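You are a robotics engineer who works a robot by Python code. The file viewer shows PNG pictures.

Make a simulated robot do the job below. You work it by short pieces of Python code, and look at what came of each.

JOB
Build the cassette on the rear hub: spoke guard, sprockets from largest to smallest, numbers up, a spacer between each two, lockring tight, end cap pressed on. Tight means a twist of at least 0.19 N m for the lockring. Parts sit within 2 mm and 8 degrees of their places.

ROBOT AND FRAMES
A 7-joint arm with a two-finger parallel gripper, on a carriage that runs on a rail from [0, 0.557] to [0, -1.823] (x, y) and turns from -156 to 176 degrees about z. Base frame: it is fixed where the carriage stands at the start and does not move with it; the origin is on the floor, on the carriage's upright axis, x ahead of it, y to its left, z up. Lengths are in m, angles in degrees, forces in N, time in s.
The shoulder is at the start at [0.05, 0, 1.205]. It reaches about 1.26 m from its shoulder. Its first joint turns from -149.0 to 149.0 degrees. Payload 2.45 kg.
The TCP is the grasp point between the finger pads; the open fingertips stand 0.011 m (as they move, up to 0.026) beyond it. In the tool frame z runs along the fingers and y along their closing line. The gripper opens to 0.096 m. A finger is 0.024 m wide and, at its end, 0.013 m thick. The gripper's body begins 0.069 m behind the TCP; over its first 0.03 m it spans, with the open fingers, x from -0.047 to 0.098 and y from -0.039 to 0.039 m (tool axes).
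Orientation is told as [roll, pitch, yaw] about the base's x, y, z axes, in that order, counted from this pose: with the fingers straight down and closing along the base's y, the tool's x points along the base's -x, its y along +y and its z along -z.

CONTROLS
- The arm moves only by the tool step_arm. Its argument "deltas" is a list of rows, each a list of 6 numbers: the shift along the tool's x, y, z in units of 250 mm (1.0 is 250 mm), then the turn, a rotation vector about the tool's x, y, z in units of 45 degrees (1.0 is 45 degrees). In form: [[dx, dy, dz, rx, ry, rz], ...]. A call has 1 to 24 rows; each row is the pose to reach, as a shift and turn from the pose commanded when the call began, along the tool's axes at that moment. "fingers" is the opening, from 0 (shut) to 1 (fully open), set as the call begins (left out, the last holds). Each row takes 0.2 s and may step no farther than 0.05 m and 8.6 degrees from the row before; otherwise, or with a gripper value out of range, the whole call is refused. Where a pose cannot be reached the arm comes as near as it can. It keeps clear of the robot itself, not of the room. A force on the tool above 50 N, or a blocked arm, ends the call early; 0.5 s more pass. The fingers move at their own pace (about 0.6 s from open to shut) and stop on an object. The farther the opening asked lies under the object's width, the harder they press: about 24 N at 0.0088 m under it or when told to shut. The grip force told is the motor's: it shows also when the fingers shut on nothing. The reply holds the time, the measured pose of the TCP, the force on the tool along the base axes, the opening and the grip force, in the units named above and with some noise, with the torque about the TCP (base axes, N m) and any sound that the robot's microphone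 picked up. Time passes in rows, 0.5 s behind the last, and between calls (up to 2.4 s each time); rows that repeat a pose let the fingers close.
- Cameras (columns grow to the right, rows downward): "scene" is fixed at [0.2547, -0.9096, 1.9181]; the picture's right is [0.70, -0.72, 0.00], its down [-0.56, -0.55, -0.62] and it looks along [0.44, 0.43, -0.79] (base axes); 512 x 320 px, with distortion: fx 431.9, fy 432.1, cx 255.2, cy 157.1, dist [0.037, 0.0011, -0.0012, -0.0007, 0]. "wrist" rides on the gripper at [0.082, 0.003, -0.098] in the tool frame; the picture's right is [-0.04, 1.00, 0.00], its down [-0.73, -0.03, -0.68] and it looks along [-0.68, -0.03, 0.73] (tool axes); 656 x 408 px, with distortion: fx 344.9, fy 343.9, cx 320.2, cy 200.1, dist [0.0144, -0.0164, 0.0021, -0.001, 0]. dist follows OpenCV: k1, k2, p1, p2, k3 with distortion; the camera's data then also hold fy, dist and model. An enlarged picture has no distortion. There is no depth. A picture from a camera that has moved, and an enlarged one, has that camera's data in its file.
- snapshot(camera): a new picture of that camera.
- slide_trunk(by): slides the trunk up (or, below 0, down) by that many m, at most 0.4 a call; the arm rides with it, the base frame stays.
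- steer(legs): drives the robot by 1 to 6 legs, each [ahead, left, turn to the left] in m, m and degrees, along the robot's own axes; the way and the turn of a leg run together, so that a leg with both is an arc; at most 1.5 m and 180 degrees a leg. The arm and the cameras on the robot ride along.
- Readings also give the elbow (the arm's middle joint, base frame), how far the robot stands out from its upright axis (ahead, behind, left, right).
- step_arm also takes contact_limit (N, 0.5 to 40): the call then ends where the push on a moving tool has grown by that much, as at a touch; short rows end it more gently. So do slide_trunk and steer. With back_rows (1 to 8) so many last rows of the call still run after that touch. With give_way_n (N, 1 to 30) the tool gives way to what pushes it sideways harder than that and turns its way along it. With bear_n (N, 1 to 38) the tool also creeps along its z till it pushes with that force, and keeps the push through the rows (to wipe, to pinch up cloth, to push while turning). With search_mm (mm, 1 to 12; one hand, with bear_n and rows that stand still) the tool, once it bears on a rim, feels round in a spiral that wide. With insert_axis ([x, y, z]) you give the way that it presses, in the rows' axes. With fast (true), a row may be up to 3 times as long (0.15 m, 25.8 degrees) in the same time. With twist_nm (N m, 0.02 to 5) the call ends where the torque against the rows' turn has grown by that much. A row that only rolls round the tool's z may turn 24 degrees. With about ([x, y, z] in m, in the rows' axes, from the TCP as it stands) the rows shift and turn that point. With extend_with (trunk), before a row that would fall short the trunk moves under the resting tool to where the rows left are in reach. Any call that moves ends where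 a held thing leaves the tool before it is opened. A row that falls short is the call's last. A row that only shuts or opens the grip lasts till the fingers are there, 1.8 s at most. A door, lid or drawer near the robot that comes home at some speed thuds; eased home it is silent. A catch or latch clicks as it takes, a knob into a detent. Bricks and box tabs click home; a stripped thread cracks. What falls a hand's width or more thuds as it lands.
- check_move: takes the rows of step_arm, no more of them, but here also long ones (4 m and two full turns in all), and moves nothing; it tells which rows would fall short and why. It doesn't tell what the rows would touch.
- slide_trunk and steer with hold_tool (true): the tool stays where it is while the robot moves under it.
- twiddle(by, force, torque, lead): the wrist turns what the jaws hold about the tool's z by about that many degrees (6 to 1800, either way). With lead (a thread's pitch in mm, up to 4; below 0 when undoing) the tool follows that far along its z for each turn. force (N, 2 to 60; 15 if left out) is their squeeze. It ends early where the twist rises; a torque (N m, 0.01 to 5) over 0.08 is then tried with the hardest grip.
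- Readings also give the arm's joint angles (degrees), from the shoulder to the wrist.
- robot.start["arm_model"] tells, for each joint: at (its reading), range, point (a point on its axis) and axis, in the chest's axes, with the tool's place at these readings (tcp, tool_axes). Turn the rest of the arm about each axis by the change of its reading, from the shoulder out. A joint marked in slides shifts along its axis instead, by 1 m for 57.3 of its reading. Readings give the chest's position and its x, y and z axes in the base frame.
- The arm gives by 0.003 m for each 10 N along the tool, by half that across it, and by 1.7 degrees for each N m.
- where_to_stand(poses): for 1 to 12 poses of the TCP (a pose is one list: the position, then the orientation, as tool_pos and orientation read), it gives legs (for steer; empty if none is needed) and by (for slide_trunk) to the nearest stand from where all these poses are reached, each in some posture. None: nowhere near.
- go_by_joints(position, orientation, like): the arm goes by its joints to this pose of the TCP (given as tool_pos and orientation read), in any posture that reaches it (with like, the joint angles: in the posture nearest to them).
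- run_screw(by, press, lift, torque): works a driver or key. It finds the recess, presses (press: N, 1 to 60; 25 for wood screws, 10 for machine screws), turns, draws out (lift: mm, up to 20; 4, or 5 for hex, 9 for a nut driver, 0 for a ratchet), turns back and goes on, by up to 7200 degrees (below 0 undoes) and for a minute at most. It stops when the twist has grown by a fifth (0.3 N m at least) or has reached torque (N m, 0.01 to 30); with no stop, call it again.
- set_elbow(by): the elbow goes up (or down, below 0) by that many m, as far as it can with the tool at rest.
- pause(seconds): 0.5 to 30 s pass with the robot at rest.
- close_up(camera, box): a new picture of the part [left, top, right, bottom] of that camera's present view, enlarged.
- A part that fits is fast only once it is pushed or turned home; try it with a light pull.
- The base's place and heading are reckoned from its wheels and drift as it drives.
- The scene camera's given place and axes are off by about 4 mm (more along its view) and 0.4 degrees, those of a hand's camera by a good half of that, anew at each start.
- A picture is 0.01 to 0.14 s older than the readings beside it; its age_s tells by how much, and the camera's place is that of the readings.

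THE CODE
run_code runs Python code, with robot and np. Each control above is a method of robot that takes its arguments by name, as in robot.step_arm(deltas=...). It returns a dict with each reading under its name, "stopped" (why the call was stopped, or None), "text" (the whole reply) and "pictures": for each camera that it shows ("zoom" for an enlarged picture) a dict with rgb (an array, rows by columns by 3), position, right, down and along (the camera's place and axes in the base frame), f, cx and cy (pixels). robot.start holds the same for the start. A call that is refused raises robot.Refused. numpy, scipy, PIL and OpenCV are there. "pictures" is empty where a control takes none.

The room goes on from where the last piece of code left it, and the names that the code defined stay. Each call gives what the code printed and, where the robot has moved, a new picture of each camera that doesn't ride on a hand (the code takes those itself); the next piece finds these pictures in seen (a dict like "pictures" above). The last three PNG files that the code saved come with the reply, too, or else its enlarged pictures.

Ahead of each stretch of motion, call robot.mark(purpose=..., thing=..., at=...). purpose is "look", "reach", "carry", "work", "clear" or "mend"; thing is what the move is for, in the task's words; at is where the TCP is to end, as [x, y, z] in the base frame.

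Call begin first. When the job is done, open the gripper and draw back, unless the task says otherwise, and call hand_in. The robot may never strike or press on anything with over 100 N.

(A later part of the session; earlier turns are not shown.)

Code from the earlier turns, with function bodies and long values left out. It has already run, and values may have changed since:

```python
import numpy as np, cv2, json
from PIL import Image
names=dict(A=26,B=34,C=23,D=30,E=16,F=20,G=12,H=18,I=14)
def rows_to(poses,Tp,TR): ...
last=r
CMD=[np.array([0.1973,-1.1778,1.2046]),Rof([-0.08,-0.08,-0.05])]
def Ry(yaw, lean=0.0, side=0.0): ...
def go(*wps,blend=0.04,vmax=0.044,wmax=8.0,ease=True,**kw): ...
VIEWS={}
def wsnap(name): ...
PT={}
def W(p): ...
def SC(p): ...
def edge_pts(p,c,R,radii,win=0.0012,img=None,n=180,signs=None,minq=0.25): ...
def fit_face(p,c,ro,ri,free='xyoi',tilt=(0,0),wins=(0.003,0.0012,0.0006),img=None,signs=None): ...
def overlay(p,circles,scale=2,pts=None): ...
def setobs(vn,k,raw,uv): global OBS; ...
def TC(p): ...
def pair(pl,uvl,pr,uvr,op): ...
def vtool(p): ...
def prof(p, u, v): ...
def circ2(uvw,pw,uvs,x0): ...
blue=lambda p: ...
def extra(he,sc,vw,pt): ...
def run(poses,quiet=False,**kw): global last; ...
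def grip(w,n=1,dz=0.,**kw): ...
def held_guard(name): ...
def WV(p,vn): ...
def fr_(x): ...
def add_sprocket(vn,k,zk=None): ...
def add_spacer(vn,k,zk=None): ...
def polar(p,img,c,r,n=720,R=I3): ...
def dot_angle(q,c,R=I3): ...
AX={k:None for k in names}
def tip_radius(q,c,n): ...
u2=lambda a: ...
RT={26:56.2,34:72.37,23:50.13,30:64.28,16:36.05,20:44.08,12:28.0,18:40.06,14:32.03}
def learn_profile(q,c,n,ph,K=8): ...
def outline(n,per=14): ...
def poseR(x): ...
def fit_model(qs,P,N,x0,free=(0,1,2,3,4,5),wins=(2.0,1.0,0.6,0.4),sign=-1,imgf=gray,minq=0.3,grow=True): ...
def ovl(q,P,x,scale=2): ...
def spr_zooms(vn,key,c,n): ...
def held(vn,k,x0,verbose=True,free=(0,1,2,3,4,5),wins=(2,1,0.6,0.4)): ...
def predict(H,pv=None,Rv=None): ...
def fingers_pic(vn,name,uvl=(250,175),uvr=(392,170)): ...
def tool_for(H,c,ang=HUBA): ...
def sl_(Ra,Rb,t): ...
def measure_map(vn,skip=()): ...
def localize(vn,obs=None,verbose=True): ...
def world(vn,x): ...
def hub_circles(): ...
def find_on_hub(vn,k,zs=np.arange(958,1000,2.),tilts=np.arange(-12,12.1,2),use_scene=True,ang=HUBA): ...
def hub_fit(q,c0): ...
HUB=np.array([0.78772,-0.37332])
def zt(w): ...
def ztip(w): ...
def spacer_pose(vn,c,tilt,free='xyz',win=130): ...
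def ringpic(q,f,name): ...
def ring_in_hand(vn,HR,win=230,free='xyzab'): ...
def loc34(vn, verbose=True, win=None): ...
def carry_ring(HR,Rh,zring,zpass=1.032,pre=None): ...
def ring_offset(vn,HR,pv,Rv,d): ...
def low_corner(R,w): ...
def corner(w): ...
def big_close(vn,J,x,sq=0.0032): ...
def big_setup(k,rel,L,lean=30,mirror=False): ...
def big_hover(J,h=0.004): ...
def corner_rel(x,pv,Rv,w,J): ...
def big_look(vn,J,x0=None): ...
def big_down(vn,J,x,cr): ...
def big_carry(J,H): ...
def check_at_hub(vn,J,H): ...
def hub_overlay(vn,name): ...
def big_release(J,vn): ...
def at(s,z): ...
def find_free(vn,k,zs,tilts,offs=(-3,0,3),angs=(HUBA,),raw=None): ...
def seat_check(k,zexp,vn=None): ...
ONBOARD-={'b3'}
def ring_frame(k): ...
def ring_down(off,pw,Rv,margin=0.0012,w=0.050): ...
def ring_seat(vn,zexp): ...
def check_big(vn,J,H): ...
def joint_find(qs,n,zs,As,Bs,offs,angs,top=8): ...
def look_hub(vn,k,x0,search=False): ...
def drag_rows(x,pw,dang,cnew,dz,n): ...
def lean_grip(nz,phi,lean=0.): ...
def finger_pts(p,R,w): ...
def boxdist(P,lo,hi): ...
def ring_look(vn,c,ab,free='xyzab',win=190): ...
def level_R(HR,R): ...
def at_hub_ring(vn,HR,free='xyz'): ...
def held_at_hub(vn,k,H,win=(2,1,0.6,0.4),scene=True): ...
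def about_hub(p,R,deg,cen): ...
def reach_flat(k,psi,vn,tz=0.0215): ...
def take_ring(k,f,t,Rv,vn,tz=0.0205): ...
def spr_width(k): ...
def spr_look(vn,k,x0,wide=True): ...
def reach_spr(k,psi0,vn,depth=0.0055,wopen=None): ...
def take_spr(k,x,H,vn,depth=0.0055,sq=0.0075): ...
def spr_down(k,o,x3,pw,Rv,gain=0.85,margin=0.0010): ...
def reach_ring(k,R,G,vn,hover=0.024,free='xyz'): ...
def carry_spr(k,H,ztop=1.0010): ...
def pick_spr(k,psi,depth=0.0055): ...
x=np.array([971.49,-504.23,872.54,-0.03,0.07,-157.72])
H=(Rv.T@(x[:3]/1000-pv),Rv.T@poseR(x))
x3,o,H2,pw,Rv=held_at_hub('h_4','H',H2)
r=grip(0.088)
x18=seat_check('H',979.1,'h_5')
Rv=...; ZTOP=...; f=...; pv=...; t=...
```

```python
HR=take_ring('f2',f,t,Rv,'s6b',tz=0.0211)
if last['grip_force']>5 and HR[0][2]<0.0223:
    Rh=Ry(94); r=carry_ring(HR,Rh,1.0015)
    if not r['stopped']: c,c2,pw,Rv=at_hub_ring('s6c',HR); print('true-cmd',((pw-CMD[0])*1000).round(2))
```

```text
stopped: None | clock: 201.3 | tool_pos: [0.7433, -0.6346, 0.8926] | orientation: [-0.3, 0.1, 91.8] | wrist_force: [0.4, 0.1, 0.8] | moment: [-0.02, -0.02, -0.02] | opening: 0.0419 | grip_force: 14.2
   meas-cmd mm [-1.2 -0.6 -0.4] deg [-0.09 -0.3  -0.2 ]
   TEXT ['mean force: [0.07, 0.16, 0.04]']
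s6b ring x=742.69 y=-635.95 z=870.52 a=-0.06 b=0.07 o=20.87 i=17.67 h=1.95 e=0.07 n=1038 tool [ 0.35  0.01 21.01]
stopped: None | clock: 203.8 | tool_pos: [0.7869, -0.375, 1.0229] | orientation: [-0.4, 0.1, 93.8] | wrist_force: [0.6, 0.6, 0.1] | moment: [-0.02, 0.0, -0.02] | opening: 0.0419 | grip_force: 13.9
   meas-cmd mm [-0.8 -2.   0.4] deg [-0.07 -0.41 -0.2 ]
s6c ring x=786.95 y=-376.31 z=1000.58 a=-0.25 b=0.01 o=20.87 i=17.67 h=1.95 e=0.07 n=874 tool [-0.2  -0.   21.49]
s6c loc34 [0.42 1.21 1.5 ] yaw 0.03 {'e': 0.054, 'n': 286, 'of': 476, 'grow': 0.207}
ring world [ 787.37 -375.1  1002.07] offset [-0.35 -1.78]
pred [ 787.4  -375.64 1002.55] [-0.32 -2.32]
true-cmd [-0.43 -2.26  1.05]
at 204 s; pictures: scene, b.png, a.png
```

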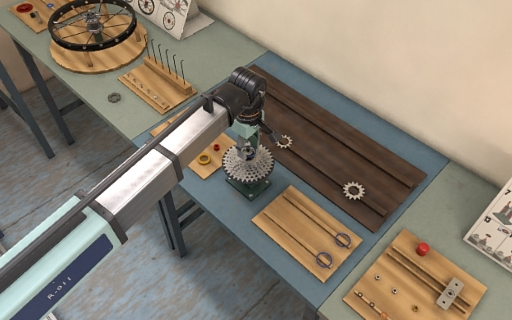

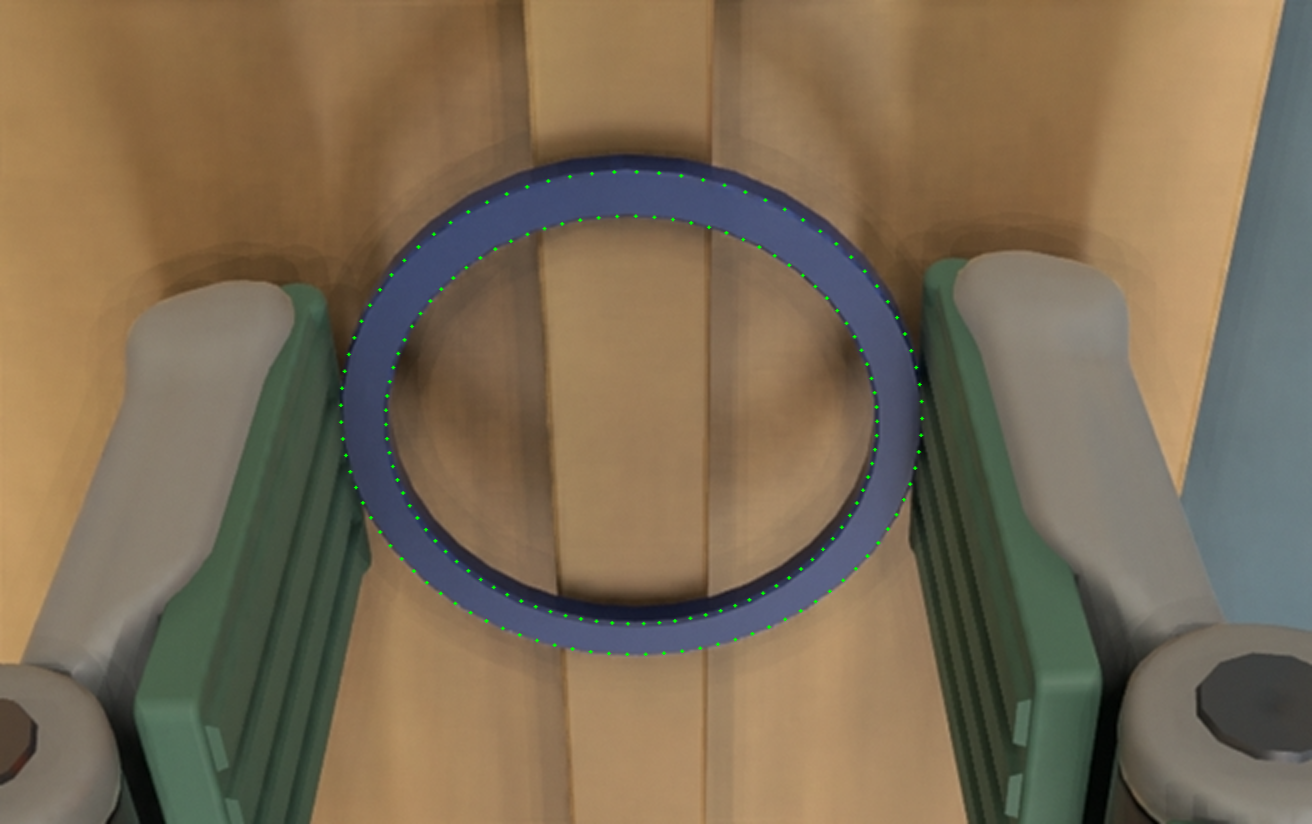

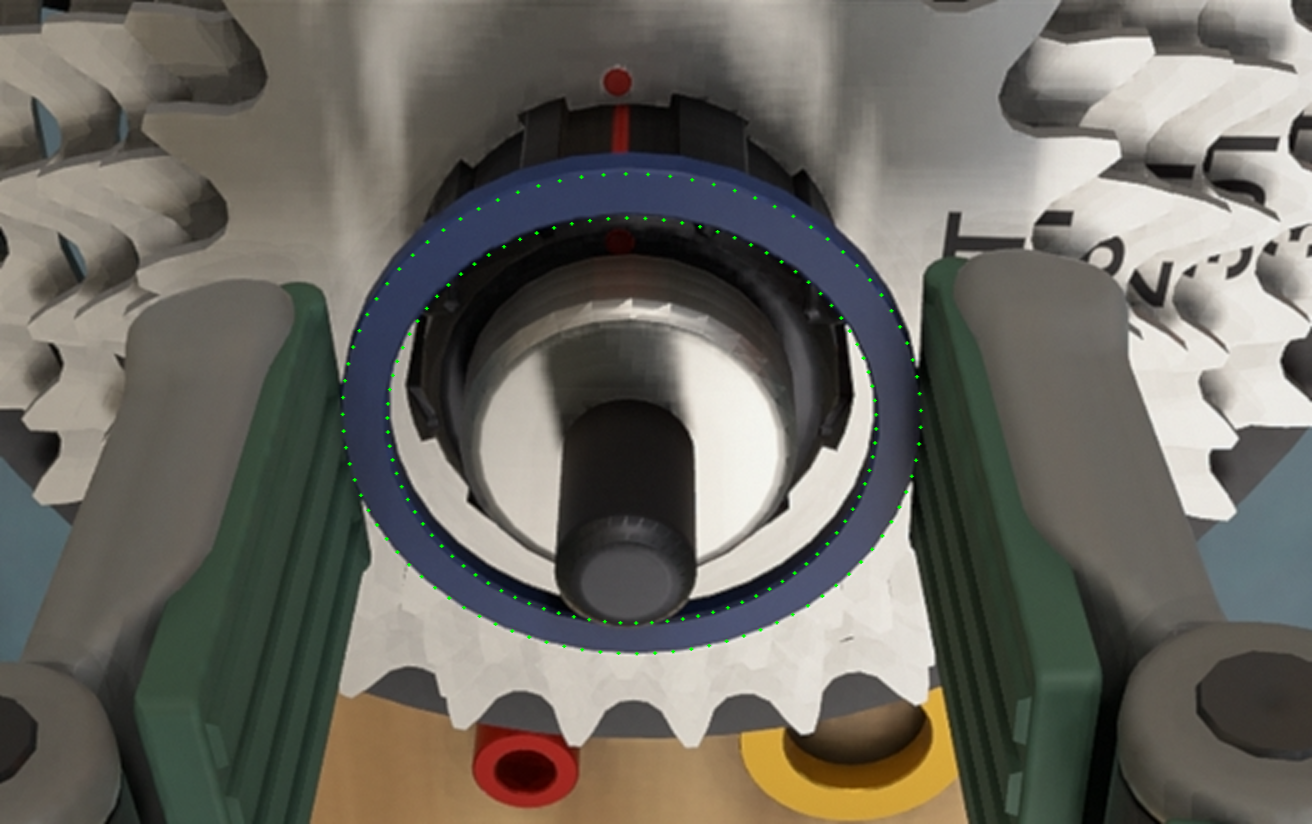

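```python
r=ring_down([-0.35,-1.35],pw,Rv)
if not r['stopped']:
    robot.mark(purpose='clear',thing='spacer',at=(CMD[0]+[0,0,0.05]).tolist())
    r=grip(0.051); f=ring_seat('s6d',ZTOP+0.0024)
else:
    c,c2,pw,Rv=at_hub_ring('s6d',HR)
```

```text
stopped: None | clock: 205.3 | tool_pos: [0.7882, -0.3725, 1.005] | orientation: [-0.4, 0.3, 93.8] | wrist_force: [1.1, -1.2, 1.1] | moment: [-0.06, -0.04, 0.02] | opening: 0.0419 | grip_force: 14.5
   meas-cmd mm [ 0.1 -0.9  0.5] deg [-0.27 -0.42 -0.2 ]
stopped: None | clock: 206.1 | tool_pos: [0.7882, -0.3722, 1.0049] | orientation: [-0.1, -0.1, 93.8] | wrist_force: [0.2, 1.1, -0.1] | moment: [-0.01, 0.0, 0.0] | opening: 0.0511 | grip_force: 0.1
   meas-cmd mm [ 0.1 -0.6  0.4] deg [ 0.11 -0.09 -0.2 ]
   TEXT ['mean force: [0.37, -0.94, 0.62]']
s6d loc34 [-0.39  0.68  0.03] yaw 0.07 {'e': 0.058, 'n': 276, 'of': 476, 'grow': 0.199}
ring seat x=787.72 y=-373.32 z=981.16 a=0.00 b=0.00 o=20.87 i=17.67 h=1.95 e=0.31 n=725
at 206 s; pictures: scene, a.png
```

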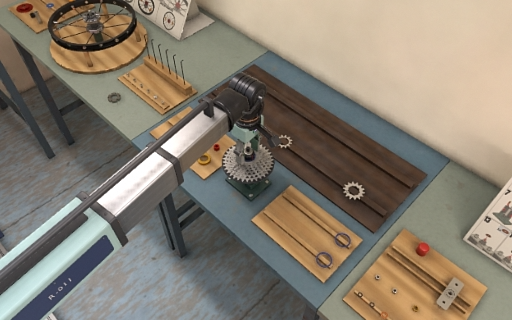

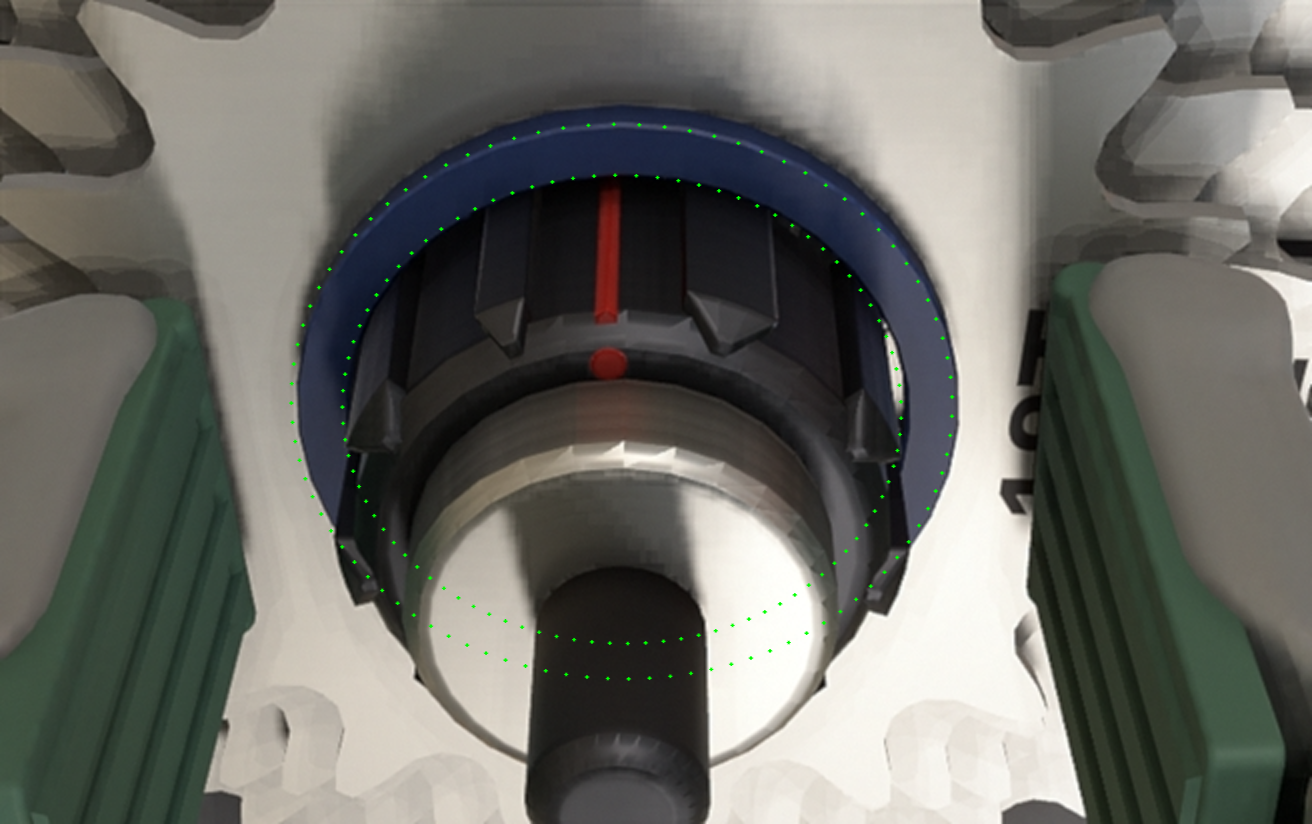

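```python
def reach_spr2(k,psi,vn,depth):
    R=Ry(psi); D=2*RT[names[k]]/1000; w=D*0.945; wopen=min(0.096,D+0.010)
    tp=PT[k]+[0.0008,0.0012,ztip(w)-depth]
    c0=CMD[0].copy(); R0_=CMD[1].copy(); d=tp[:2]-c0[:2]; L=np.linalg.norm(d); u=d/L; zc=1.034+ztip(wopen)
    wps=[(np.r_[c0[:2],zc],sl_(R0_,R,0.1)),(np.r_[c0[:2]+u*max(0.155,0.62*L),zc-0.03],sl_(R0_,R,0.75)),(tp+[0,0,0.035],R),(tp,R)]
    t=robot.check_move(deltas=rows_to(wps,*CMD))['text']; print(round(psi,1),t); assert t.startswith('every')
    robot.mark(purpose='reach',thing=f'{names[k]}T sprocket',at=tp.tolist())
    r=go(*wps,blend=[0.015,0.05,0.025],fingers=wopen/0.096)
    return spr_look(vn,k,np.r_[PT[k]*1000,0,0,AX[k]])
def take_spr2(k,x,H,vn,depth):
    D=2*RT[names[k]]/1000; dl=(H[0]-[0,0,ztip(D*0.945)-depth])*[0.5,0.7,0.7]; print('dl',dl*1000)
    assert abs(H[0][1])<0.004 and abs(H[0][0])<0.005 and abs(x[3])<2 and abs(x[4])<2
    if abs(dl[2])>0.0007 or abs(dl[1])>0.0013 or abs(dl[0])>0.002: r=run([(CMD[0]+CMD[1]@dl,CMD[1].copy())])
    r=grip(D*0.924-0.007); n=names[k]; P,N=outline(n)
    p=wsnap(vn); pv,Rv=vtool(p); q=W(spr_zooms(vn,k,x[:3]/1000,n)); c=(pv+Rv@((H[0]-dl)*[1,0,1]))*1000
    res=[]
    for da in (-7,-3.5,0,3.5,7):
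        y,i=fit_model([q],P,N,np.r_[c,0,0,x[5]+da],free=(0,1,5),wins=(2.5,1.5),grow=False); y,i=fit_model([q],P,N,y,wins=(1,0.6,0.4)); res.append((i['e']/i['n'],y))
    x,H,da=spr_look(vn,k,min(res,key=lambda t:t[0])[1],wide=False); ONBOARD.discard(k)
    print('depth',round((ztip(last['opening'])-H[0][2])*1000,2),'width/D',round(last['opening']/D,3)); return x,H
x,H,da=reach_spr2('E',AX['E']+247.5-90,'e_1',0.0048)
x,H=take_spr2('E',x,H,'e_2',0.0048)
```

```text
87.5 every row is in reach
stopped: None | clock: 209.0 | tool_pos: [0.9751, -0.1031, 0.8894] | orientation: [-0.1, 0.1, 87.3] | wrist_force: [-0.9, -0.2, -0.4] | moment: [0.04, 0.0, 0.01] | opening: 0.082 | grip_force: 0.0
   meas-cmd mm [ 1.4 -0.8  1.4] deg [-0.1  -0.1  -0.18]
e_1 [ 972.01 -103.16  873.54    0.06   -0.03  -70.03] {'e': 0.024, 'n': 221, 'of': 224, 'grow': 0.178} tool [-0.07  2.24 16.69] flat-vs-closing 7.71 dot 4.0
dl [-0.0362  1.567   0.8751]
stopped: None | clock: 209.6 | tool_pos: [0.9754, -0.1037, 0.8876] | orientation: [-0.1, 0.1, 87.3] | wrist_force: [0.2, -0.5, 0.1] | moment: [0.01, 0.0, -0.02] | opening: 0.082 | grip_force: 0.0
   meas-cmd mm [ 3.3 -1.5  0.5] deg [-0.1  -0.1  -0.18]
stopped: None | clock: 210.3 | tool_pos: [0.9752, -0.1036, 0.8878] | orientation: [-0.1, 0.1, 87.3] | wrist_force: [-0.7, 0.4, 0.5] | moment: [-0.02, -0.03, -0.01] | opening: 0.067 | grip_force: 16.7
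   meas-cmd mm [ 3.1 -1.4  0.7] deg [-0.1  -0.1  -0.18]
   TEXT ['mean force: [0.12, -0.39, 0.41]']
e_2 [ 974.37 -103.11  872.52    0.04   -0.35  -70.07] {'e': 0.027, 'n': 205, 'of': 224, 'grow': 0.174} tool [-0.38 -0.01 15.67] flat-vs-closing 7.66 dot 4.0
depth 4.87 width/D 0.929
at 210 s; pictures: scene, a.png
```

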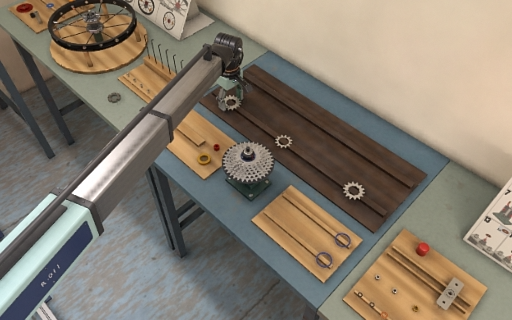

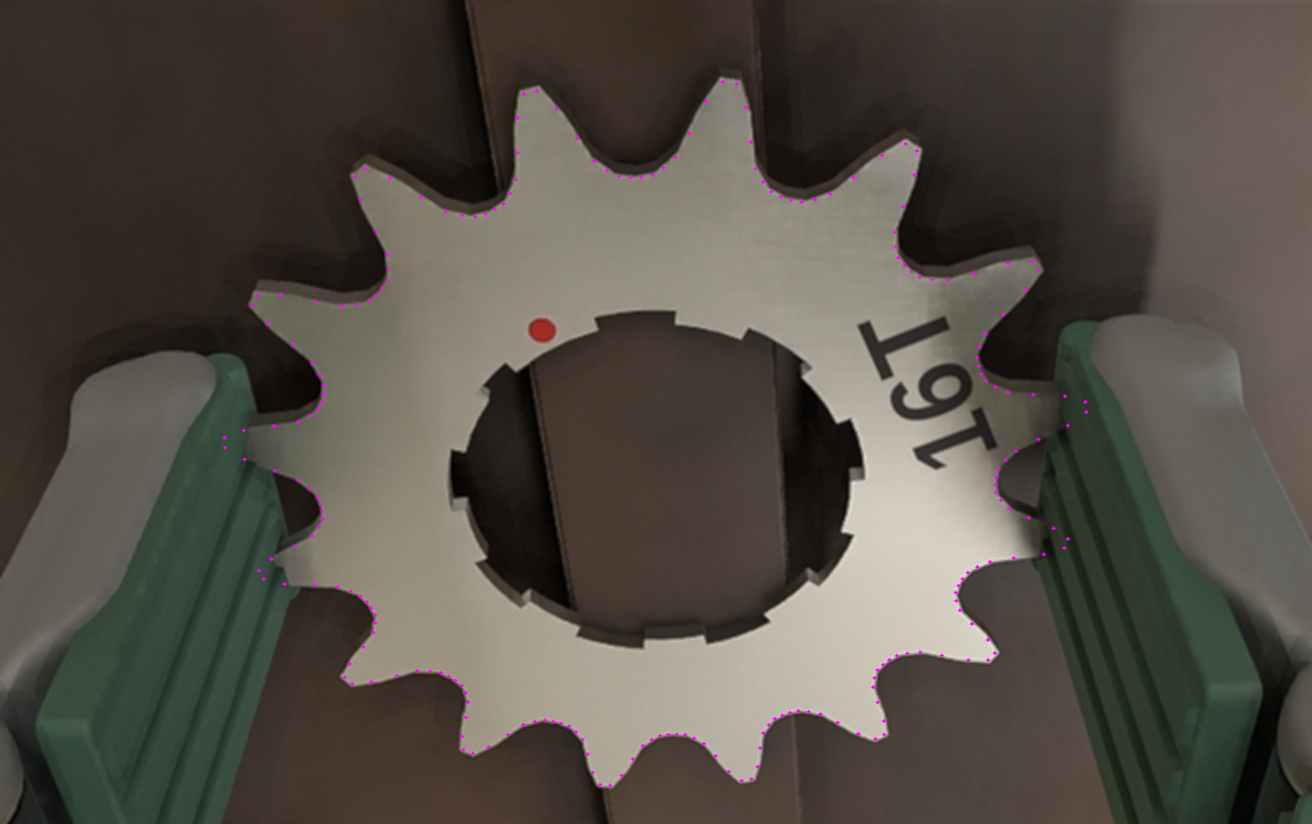

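```python
r=carry_spr('E',H)
if not r['stopped']:
    x3,o,H2,pw,Rv=held_at_hub('e_3','E',H); print('true-cmd',((pw-CMD[0])*1000).round(2))
```

```text
[ 0.3  0.1 67.4] every row is in reach
stopped: None | clock: 213.2 | tool_pos: [0.7871, -0.3739, 1.0177] | orientation: [0.0, 0.2, 67.4] | wrist_force: [-0.5, 0.0, 0.3] | moment: [0.0, 0.0, -0.02] | opening: 0.067 | grip_force: 16.4
   meas-cmd mm [-0.5 -0.5  0.5] deg [-0.17 -0.23 -0.04]
e_3 loc [-0.17 -0.32 -0.28 -0.01  0.01 -0.01] ['G'] max res mm 0.02
e_3 loc34 [ 0.52  0.16 -1.06] yaw 0.06 {'e': 0.051, 'n': 192, 'of': 476, 'grow': 0.17}
e_3 fit {'e': 0.077, 'n': 164, 'of': 224, 'grow': 0.117} in-hand change [0.48 0.04 0.2 ] [ 0.05 -1.51  0.  ]
  by map [ 786.04 -373.5  1002.77    1.25   -0.94  -90.08] [-1.68 -0.18]
  by 34T [ 786.75 -373.   1002.02    1.26   -0.96  -90.08] [-0.97  0.32]
  scene [-0.84  1.21] -89.35 {'e': 0.056, 'n': 139, 'of': 224, 'grow': 0.284}
  offset [-0.97  0.32]
true-cmd [-0.83  0.48  0.72]
at 213 s; pictures: scene, a.png
```

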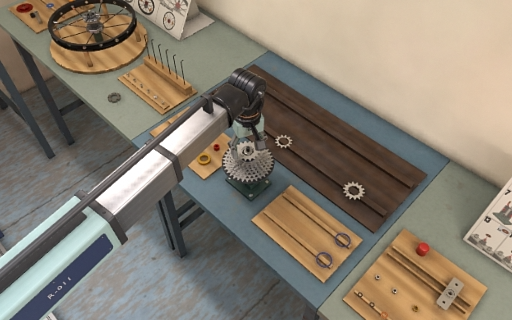

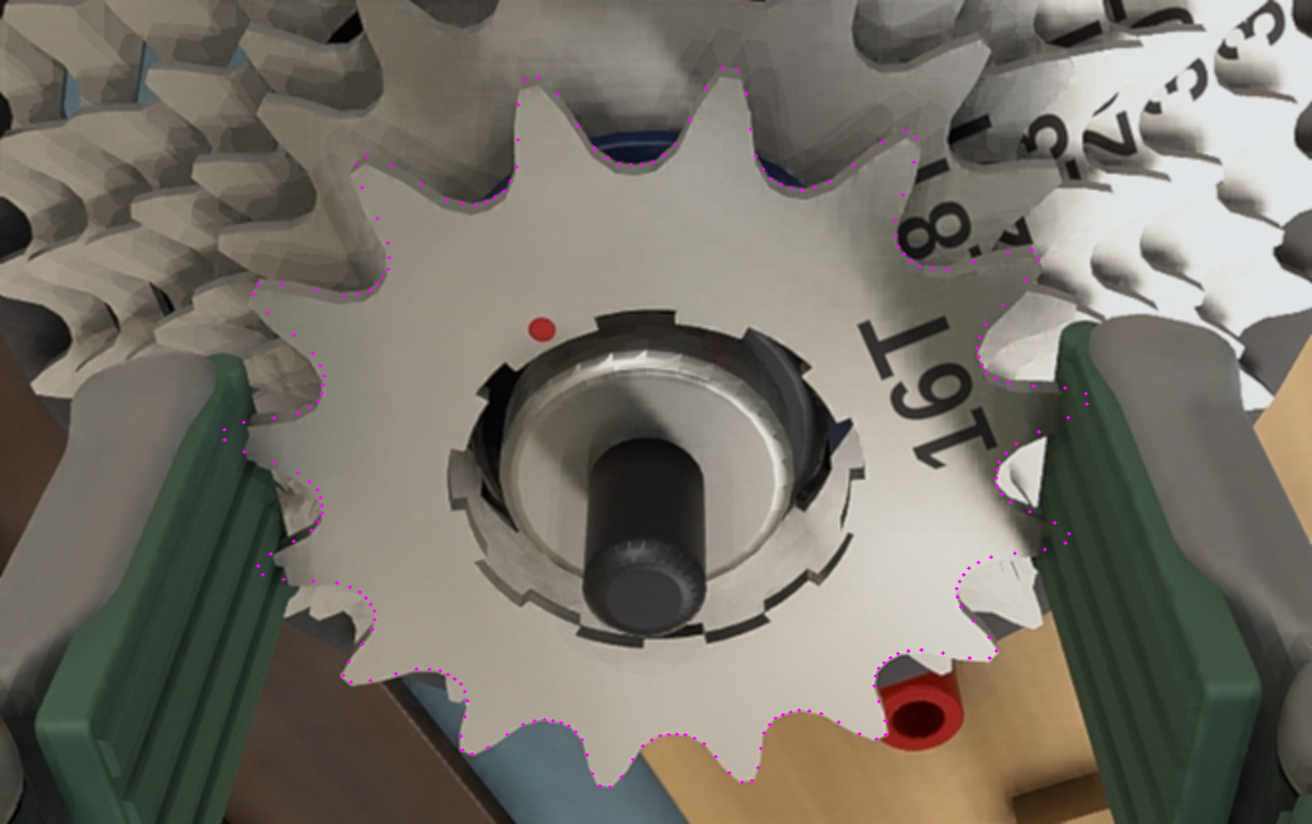

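```python
def hub_rel(vn,k,H):
    p=wsnap(vn); pv,Rv=vtool(p); d,i=loc34(vn); pw=pv+d[:3]/1000; x3=predict(H,pw,Rv); n=names[k]; P,N=outline(n)
    q=WV(spr_zooms(vn,k,predict(H,pv,Rv)[:3]/1000,n),vn); Image.fromarray(ovl(q,P,x3)).save('a.png')
    y,i=fit_model([q],P,N,x3,wins=(0.5,0.35),sign=0); o=x3[:2]-HUB*1000
    print(vn,'held',x3.round(2),'offset',o.round(2),'refit-pred',(y-x3).round(2),i['e'],i['n'],'true-cmd',((pw-CMD[0])*1000).round(2)); return x3,o,pw,Rv
r=spr_down('E',[-0.65,0.25],x3,pw,Rv,gain=1.0)
x3,o,pw,Rv=hub_rel('e_4','E',H)
```

```text
stopped: None | clock: 214.8 | tool_pos: [0.7882, -0.3732, 1.0002] | orientation: [-0.1, 0.1, 67.4] | wrist_force: [0.7, 1.2, -0.5] | moment: [0.0, 0.02, -0.02] | opening: 0.067 | grip_force: 16.3
   meas-cmd mm [-0.1  0.4  0.5] deg [-0.12 -0.36 -0.11]
e_4 loc34 [0.8  1.29 0.2 ] yaw 0.08 {'e': 0.058, 'n': 258, 'of': 476, 'grow': 0.198}
e_4 held [ 787.57 -373.79  984.65   -0.19   -0.3   -90.05] offset [-0.15 -0.47] refit-pred [-0.05 -0.11  0.14 -0.12  0.   -0.  ] 0.031 137 true-cmd [-0.89 -0.47  0.65]
at 215 s; pictures: scene, a.png
```

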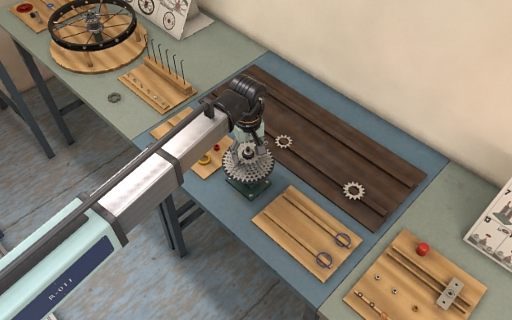

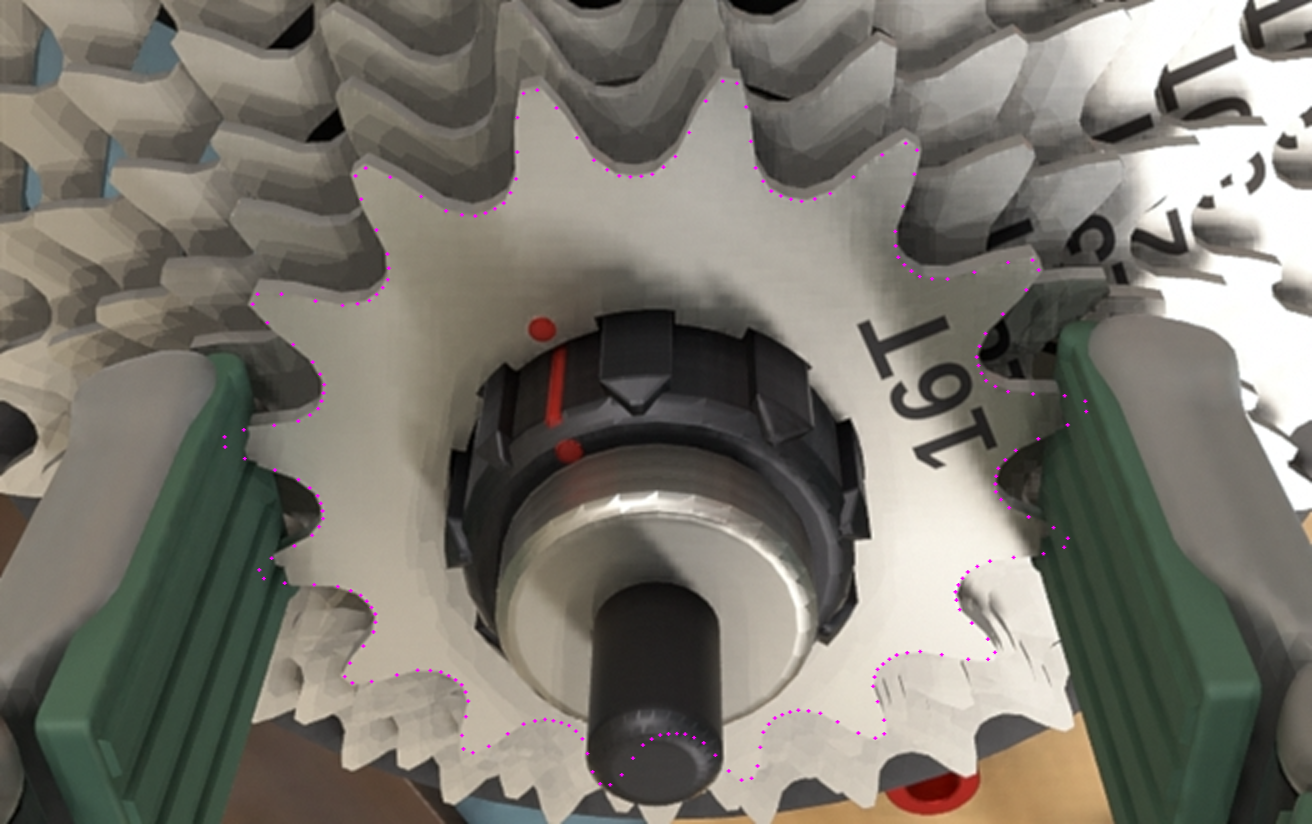

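```python
robot.mark(purpose='clear',thing='16T sprocket',at=(CMD[0]+[0,0,0.05]).tolist())
r=grip(0.078); wsnap('e_5'); loc34('e_5'); x16=seat_check('E',983.2,'e_5')
if abs(x16[2]-983.2)<0.6 and np.abs(x16[3:5]).max()<1:
    ZTOP=x16[2]/1000
    f,t,pv,Rv=reach_ring('f1',Ry(67.5),[0,0,0.0208],'s7a',hover=0.02,free='xyzab')
```

```text
stopped: None | clock: 215.3 | tool_pos: [0.7881, -0.3733, 1.0001] | orientation: [-0.1, 0.1, 67.4] | wrist_force: [-0.4, -0.6, -0.1] | moment: [-0.02, 0.0, 0.02] | opening: 0.078 | grip_force: 0.2
   meas-cmd mm [-0.2  0.3  0.4] deg [-0.12 -0.36 -0.11]
   TEXT ['mean force: [-0.06, 0.14, -0.23]']
e_5 loc34 [0.77 1.23 0.12] yaw 0.08 {'e': 0.053, 'n': 249, 'of': 476, 'grow': 0.204}
seat 16 [ 787.58 -373.63  982.94    0.05    0.06  -90.03] {'e': 0.051, 'n': 321, 'of': 448, 'grow': 0.177} dot [-85.6  17.3  48. ]
stopped: None | clock: 218.0 | tool_pos: [0.7426, -0.6966, 0.9127] | orientation: [0.0, 0.1, 67.4] | wrist_force: [-0.2, 0.2, -0.8] | moment: [0.02, 0.02, 0.02] | opening: 0.078 | grip_force: 0.0
   meas-cmd mm [0.1 0.7 0.9] deg [-0.09  0.04 -0.1 ]
s7ah x=741.78 y=-697.75 z=872.54 a=-0.15 b=-0.28 o=20.87 i=17.67 h=1.95 e=0.05 n=1313 tool [ 1.01 -0.92 41.53] view-cmd [-1.21  0.87  2.25]
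stopped: None | clock: 219.2 | tool_pos: [0.7395, -0.6974, 0.8925] | orientation: [-0.1, 0.1, 67.4] | wrist_force: [-0.2, 0.7, 0.5] | moment: [0.01, -0.02, 0.02] | opening: 0.0521 | grip_force: 0.0
   meas-cmd mm [-3.3  0.7  1.1] deg [-0.13 -0.05 -0.1 ]
s7a x=742.55 y=-697.36 z=872.46 a=0.17 b=-0.08 o=20.87 i=17.67 h=1.95 e=0.04 n=1037 tool [-0.87 -2.08 21.1 ] view-cmd [-2.48  0.71  2.18]
at 219 s; pictures: scene, a.png
```

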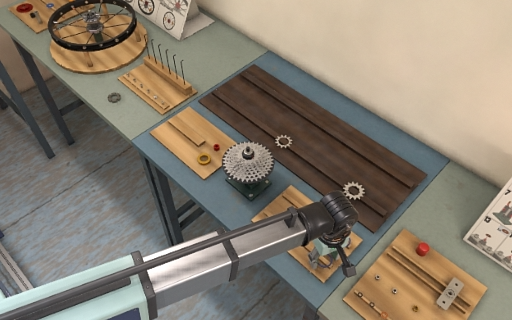

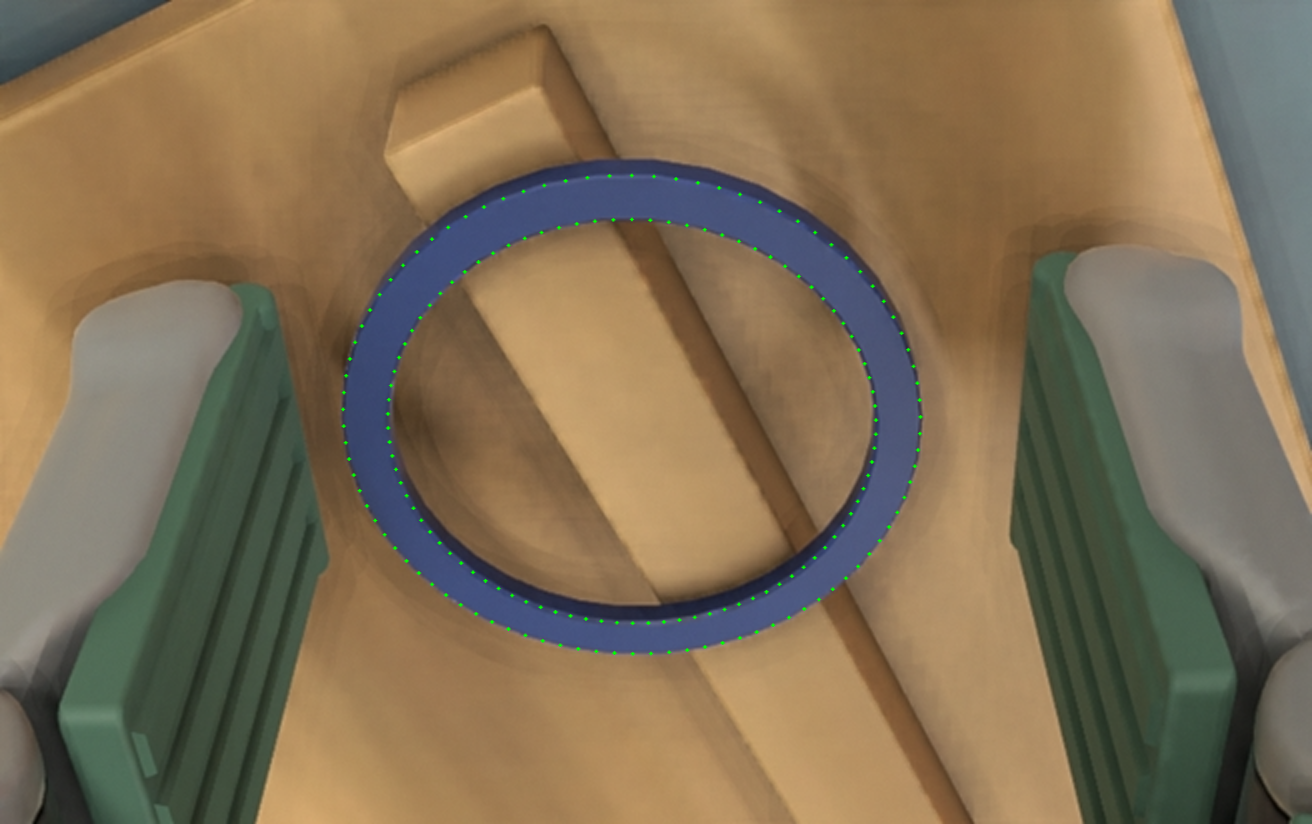

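```python
def take_ring2(k,t,Rv,vn):
    r=grip(0.034); f,q,HR,pv,Rv=ring_in_hand(vn,(t*[1,0,1],Rv.T@np.array([0,0,1.]))); ringpic(q,f,'b.png'); ONBOARD.discard(k); return HR
HR=take_ring2('f1',t,Rv,'s7b')
if last['grip_force']>5 and HR[0][2]<0.0223 and abs(HR[1][0])<0.04:
    Rh=Ry(72); r=carry_ring(HR,Rh,1.001)
    if not r['stopped']: c,c2,pw,Rv=at_hub_ring('s7c',HR); print('true-cmd',((pw-CMD[0])*1000).round(2))
```

```text
stopped: None | clock: 220.0 | tool_pos: [0.7395, -0.6973, 0.8925] | orientation: [-0.1, 0.1, 67.4] | wrist_force: [0.2, -0.6, -0.5] | moment: [0.0, -0.01, 0.0] | opening: 0.0386 | grip_force: 11.3
   meas-cmd mm [-3.3  0.8  1.1] deg [-0.13 -0.05 -0.1 ]
   TEXT ['mean force: [-0.28, 0.08, -0.16]']
s7b ring x=740.65 y=-696.50 z=872.89 a=0.05 b=1.42 o=20.87 i=17.67 h=1.95 e=0.05 n=952 tool [-0.84 -0.01 20.68]
stopped: None | clock: 222.9 | tool_pos: [0.7869, -0.3747, 1.0212] | orientation: [-0.3, 0.3, 71.5] | wrist_force: [-0.7, 0.5, 0.4] | moment: [0.01, 0.0, 0.02] | opening: 0.0386 | grip_force: 11.3
   meas-cmd mm [-0.5 -0.6 -0.5] deg [-0.38 -0.19 -0.5 ]
s7c ring x=788.37 y=-373.69 z=1000.47 a=-0.32 b=1.30 o=20.87 i=17.67 h=1.95 e=0.09 n=801 tool [-1.62 -0.01 21.39]
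s7c loc34 [-1.75  0.52  0.03] yaw 0.11 {'e': 0.054, 'n': 271, 'of': 476, 'grow': 0.163}
ring world [ 786.62 -373.17 1000.5 ] offset [-1.1   0.15]
pred [ 786.38 -373.9  1001.21] [-1.34 -0.58]
true-cmd [-1.4  -0.47  0.22]
at 223 s; pictures: scene, b.png, a.png
```

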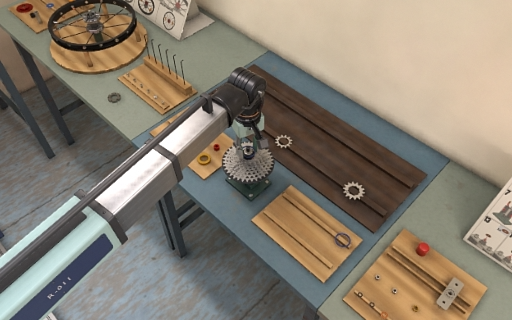

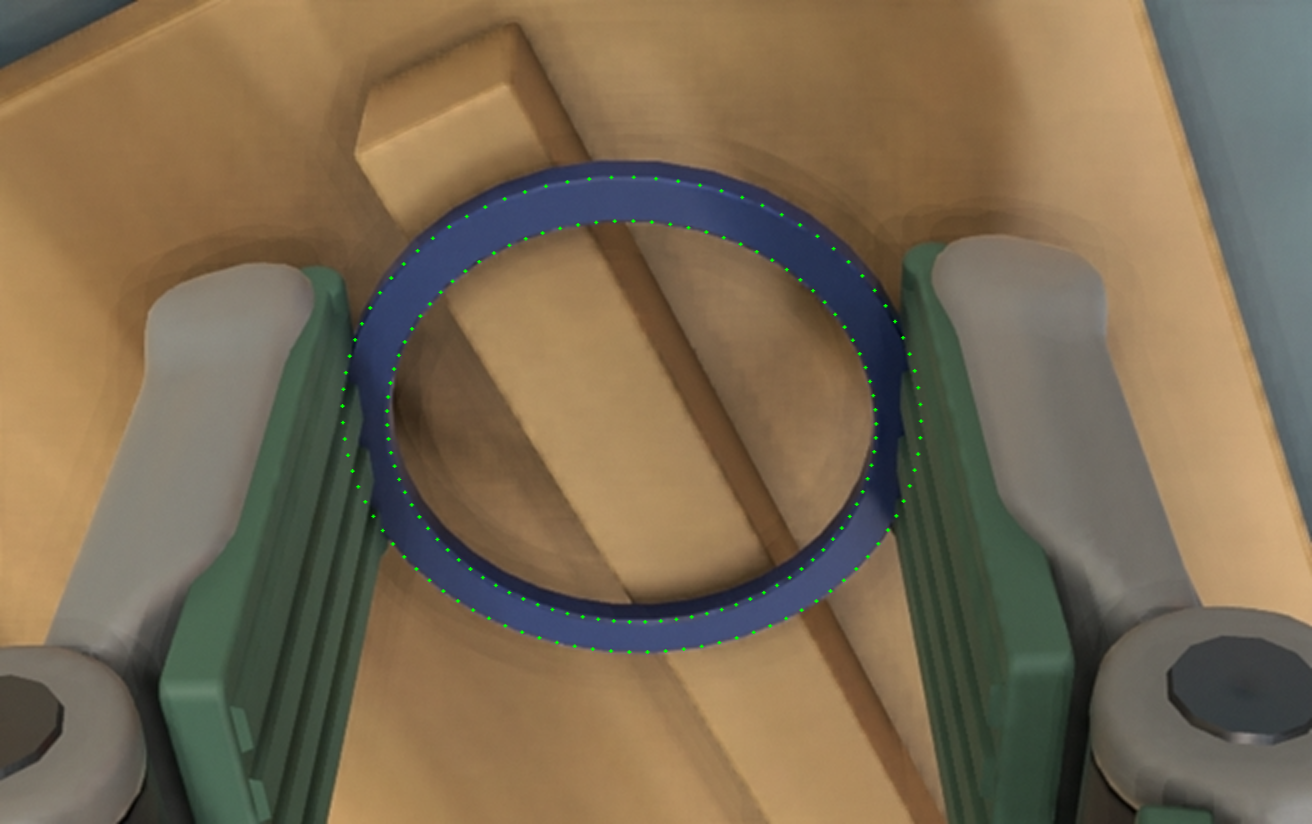

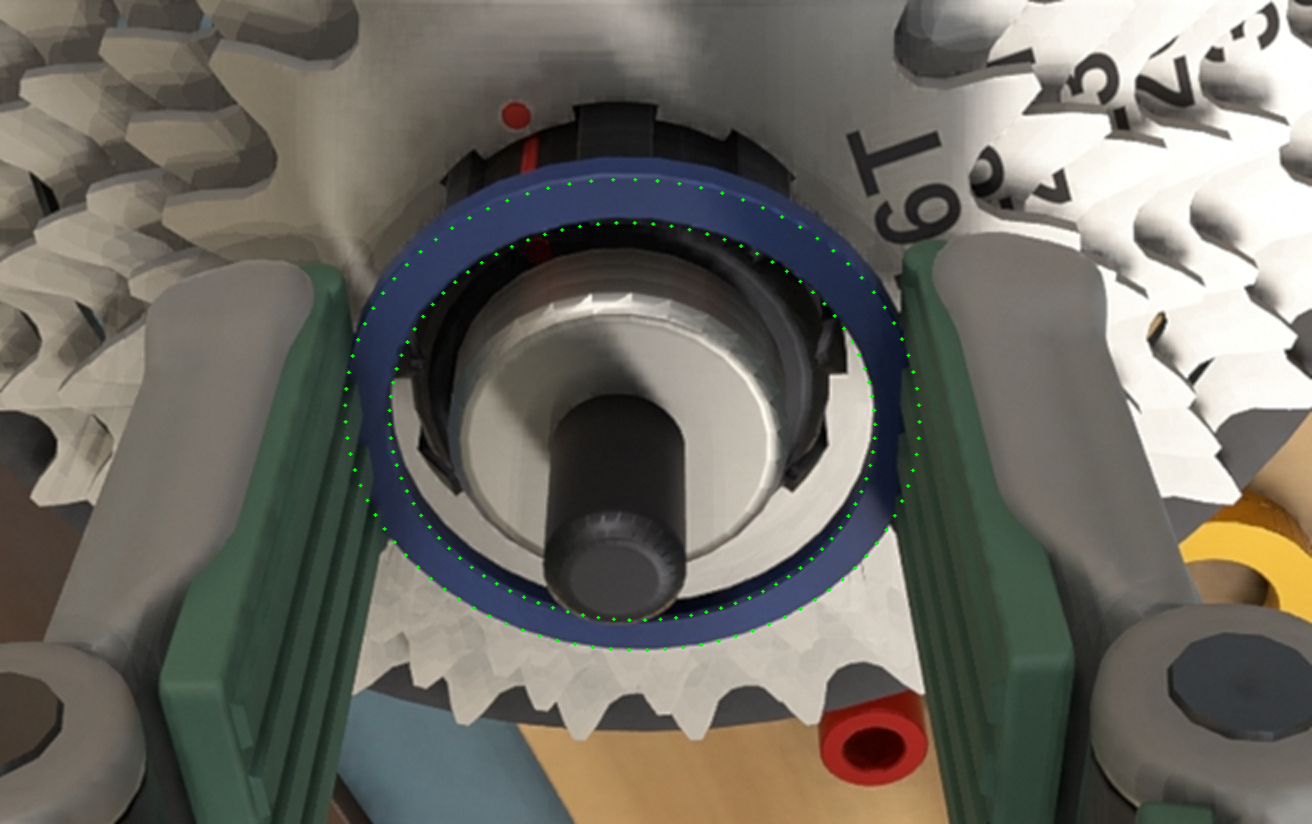

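```python
r=ring_down([-0.85,-0.35],pw,Rv,margin=0.0009)
if not r['stopped']:
    robot.mark(purpose='clear',thing='spacer',at=(CMD[0]+[0,0,0.05]).tolist())
    r=grip(0.051); f=ring_seat('s7d',ZTOP+0.0024)
else:
    c,c2,pw,Rv=at_hub_ring('s7d',HR)
```

```text
stopped: None | clock: 224.2 | tool_pos: [0.7868, -0.3732, 1.0101] | orientation: [-0.3, 0.3, 71.5] | wrist_force: [-0.3, -0.5, -0.5] | moment: [0.02, -0.05, 0.01] | opening: 0.0386 | grip_force: 11.3
   meas-cmd mm [-1.5  0.6  0.6] deg [-0.38 -0.19 -0.5 ]
stopped: None | clock: 225.0 | tool_pos: [0.7868, -0.3733, 1.01] | orientation: [0.0, 0.0, 71.6] | wrist_force: [0.3, 0.0, 0.8] | moment: [-0.04, 0.0, 0.02] | opening: 0.0506 | grip_force: 0.0
   meas-cmd mm [-1.5  0.5  0.5] deg [ 0.   0.  -0.4]
   TEXT ['mean force: [0.13, -0.43, -0.16]']
s7d loc34 [0.55 1.14 0.18] yaw 0.03 {'e': 0.051, 'n': 261, 'of': 476, 'grow': 0.196}
ring seat x=787.72 y=-373.32 z=984.59 a=0.00 b=0.00 o=20.87 i=17.67 h=1.95 e=0.15 n=721
at 225 s; pictures: scene, a.png
```

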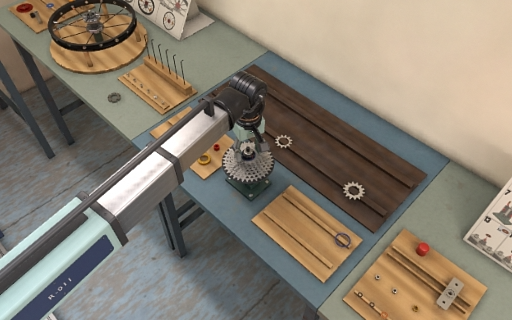

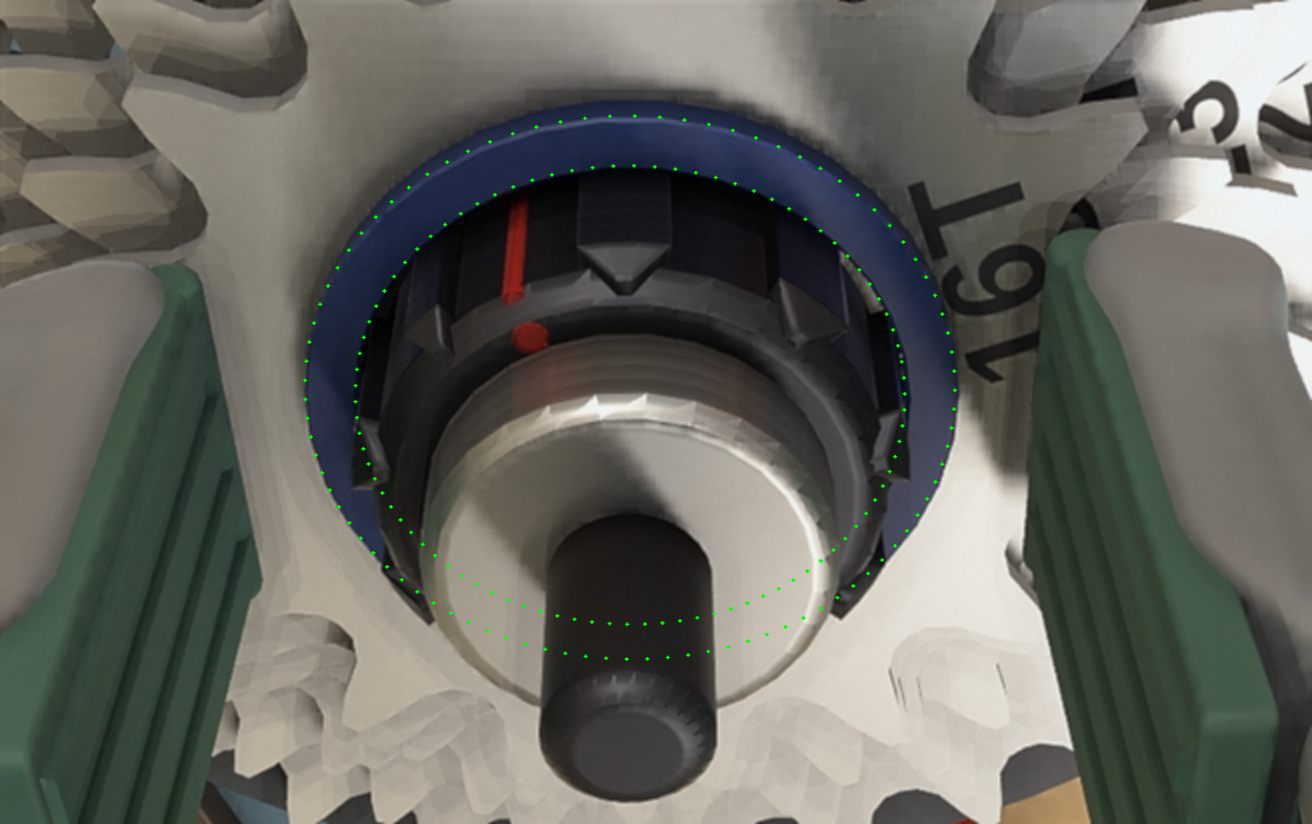

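```python
x,H,da=reach_spr2('I',AX['I']+292.5-90,'i_1',0.0046)
x,H=take_spr2('I',x,H,'i_2',0.0046)
if last['grip_force']>10 and ztip(last['opening'])-H[0][2]>0.0033 and abs(H[1][0,2])<0.03:
    r=carry_spr('I',H)
    if not r['stopped']: x3,o,pw,Rv=hub_rel('i_3','I',H)
```

```text
77.5 every row is in reach
stopped: None | clock: 227.7 | tool_pos: [0.9716, -0.6256, 0.8902] | orientation: [-0.1, 0.1, 77.2] | wrist_force: [0.4, -0.1, 0.2] | moment: [-0.03, 0.01, -0.03] | opening: 0.0743 | grip_force: 0.1
   meas-cmd mm [-1.8 -3.3  0.2] deg [-0.12 -0.08 -0.26]
i_1 [ 972.32 -624.03  873.53    0.05   -0.   -124.99] {'e': 0.027, 'n': 197, 'of': 196, 'grow': 0.11} tool [-1.31 -1.12 17.21] flat-vs-closing -7.21 dot 4.0
dl [-0.654  -0.7839 -0.2172]
stopped: None | clock: 229.0 | tool_pos: [0.9714, -0.6255, 0.8904] | orientation: [-0.2, 0.1, 77.2] | wrist_force: [-0.4, -0.3, 0.0] | moment: [-0.03, -0.01, 0.03] | opening: 0.0595 | grip_force: 14.1
   meas-cmd mm [-2.  -3.2  0.4] deg [-0.14 -0.17 -0.26]
   TEXT ['mean force: [0.3, 0.06, 0.21]']
i_2 [ 971.15 -623.74  873.72    0.09    1.1  -125.05] {'e': 0.026, 'n': 186, 'of': 196, 'grow': 0.115} tool [-1.33  0.03 17.17] flat-vs-closing -7.27 dot 4.0
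depth 5.18 width/D 0.929
[ -1.2  -0.1 112.4] every row is in reach
stopped: None | clock: 231.8 | tool_pos: [0.7865, -0.3745, 1.0169] | orientation: [-0.9, -0.1, 112.0] | wrist_force: [-0.5, -0.6, -1.6] | moment: [-0.02, 0.04, -0.02] | opening: 0.0595 | grip_force: 14.5
   meas-cmd mm [-1.4 -0.1 -1.8] deg [-0.14  0.22 -0.37]
i_3 loc34 [0.68 1.66 0.5 ] yaw 0.1 {'e': 0.042, 'n': 242, 'of': 476, 'grow': 0.18}
i_3 held [ 786.25 -373.66 1000.17   -0.19    0.21  -90.35] offset [-1.47 -0.34] refit-pred [-0.03  0.04 -0.05  0.04 -0.04 -0.  ] 0.024 134 true-cmd [-1.42 -0.59 -1.33]
at 232 s; pictures: scene, a.png
```

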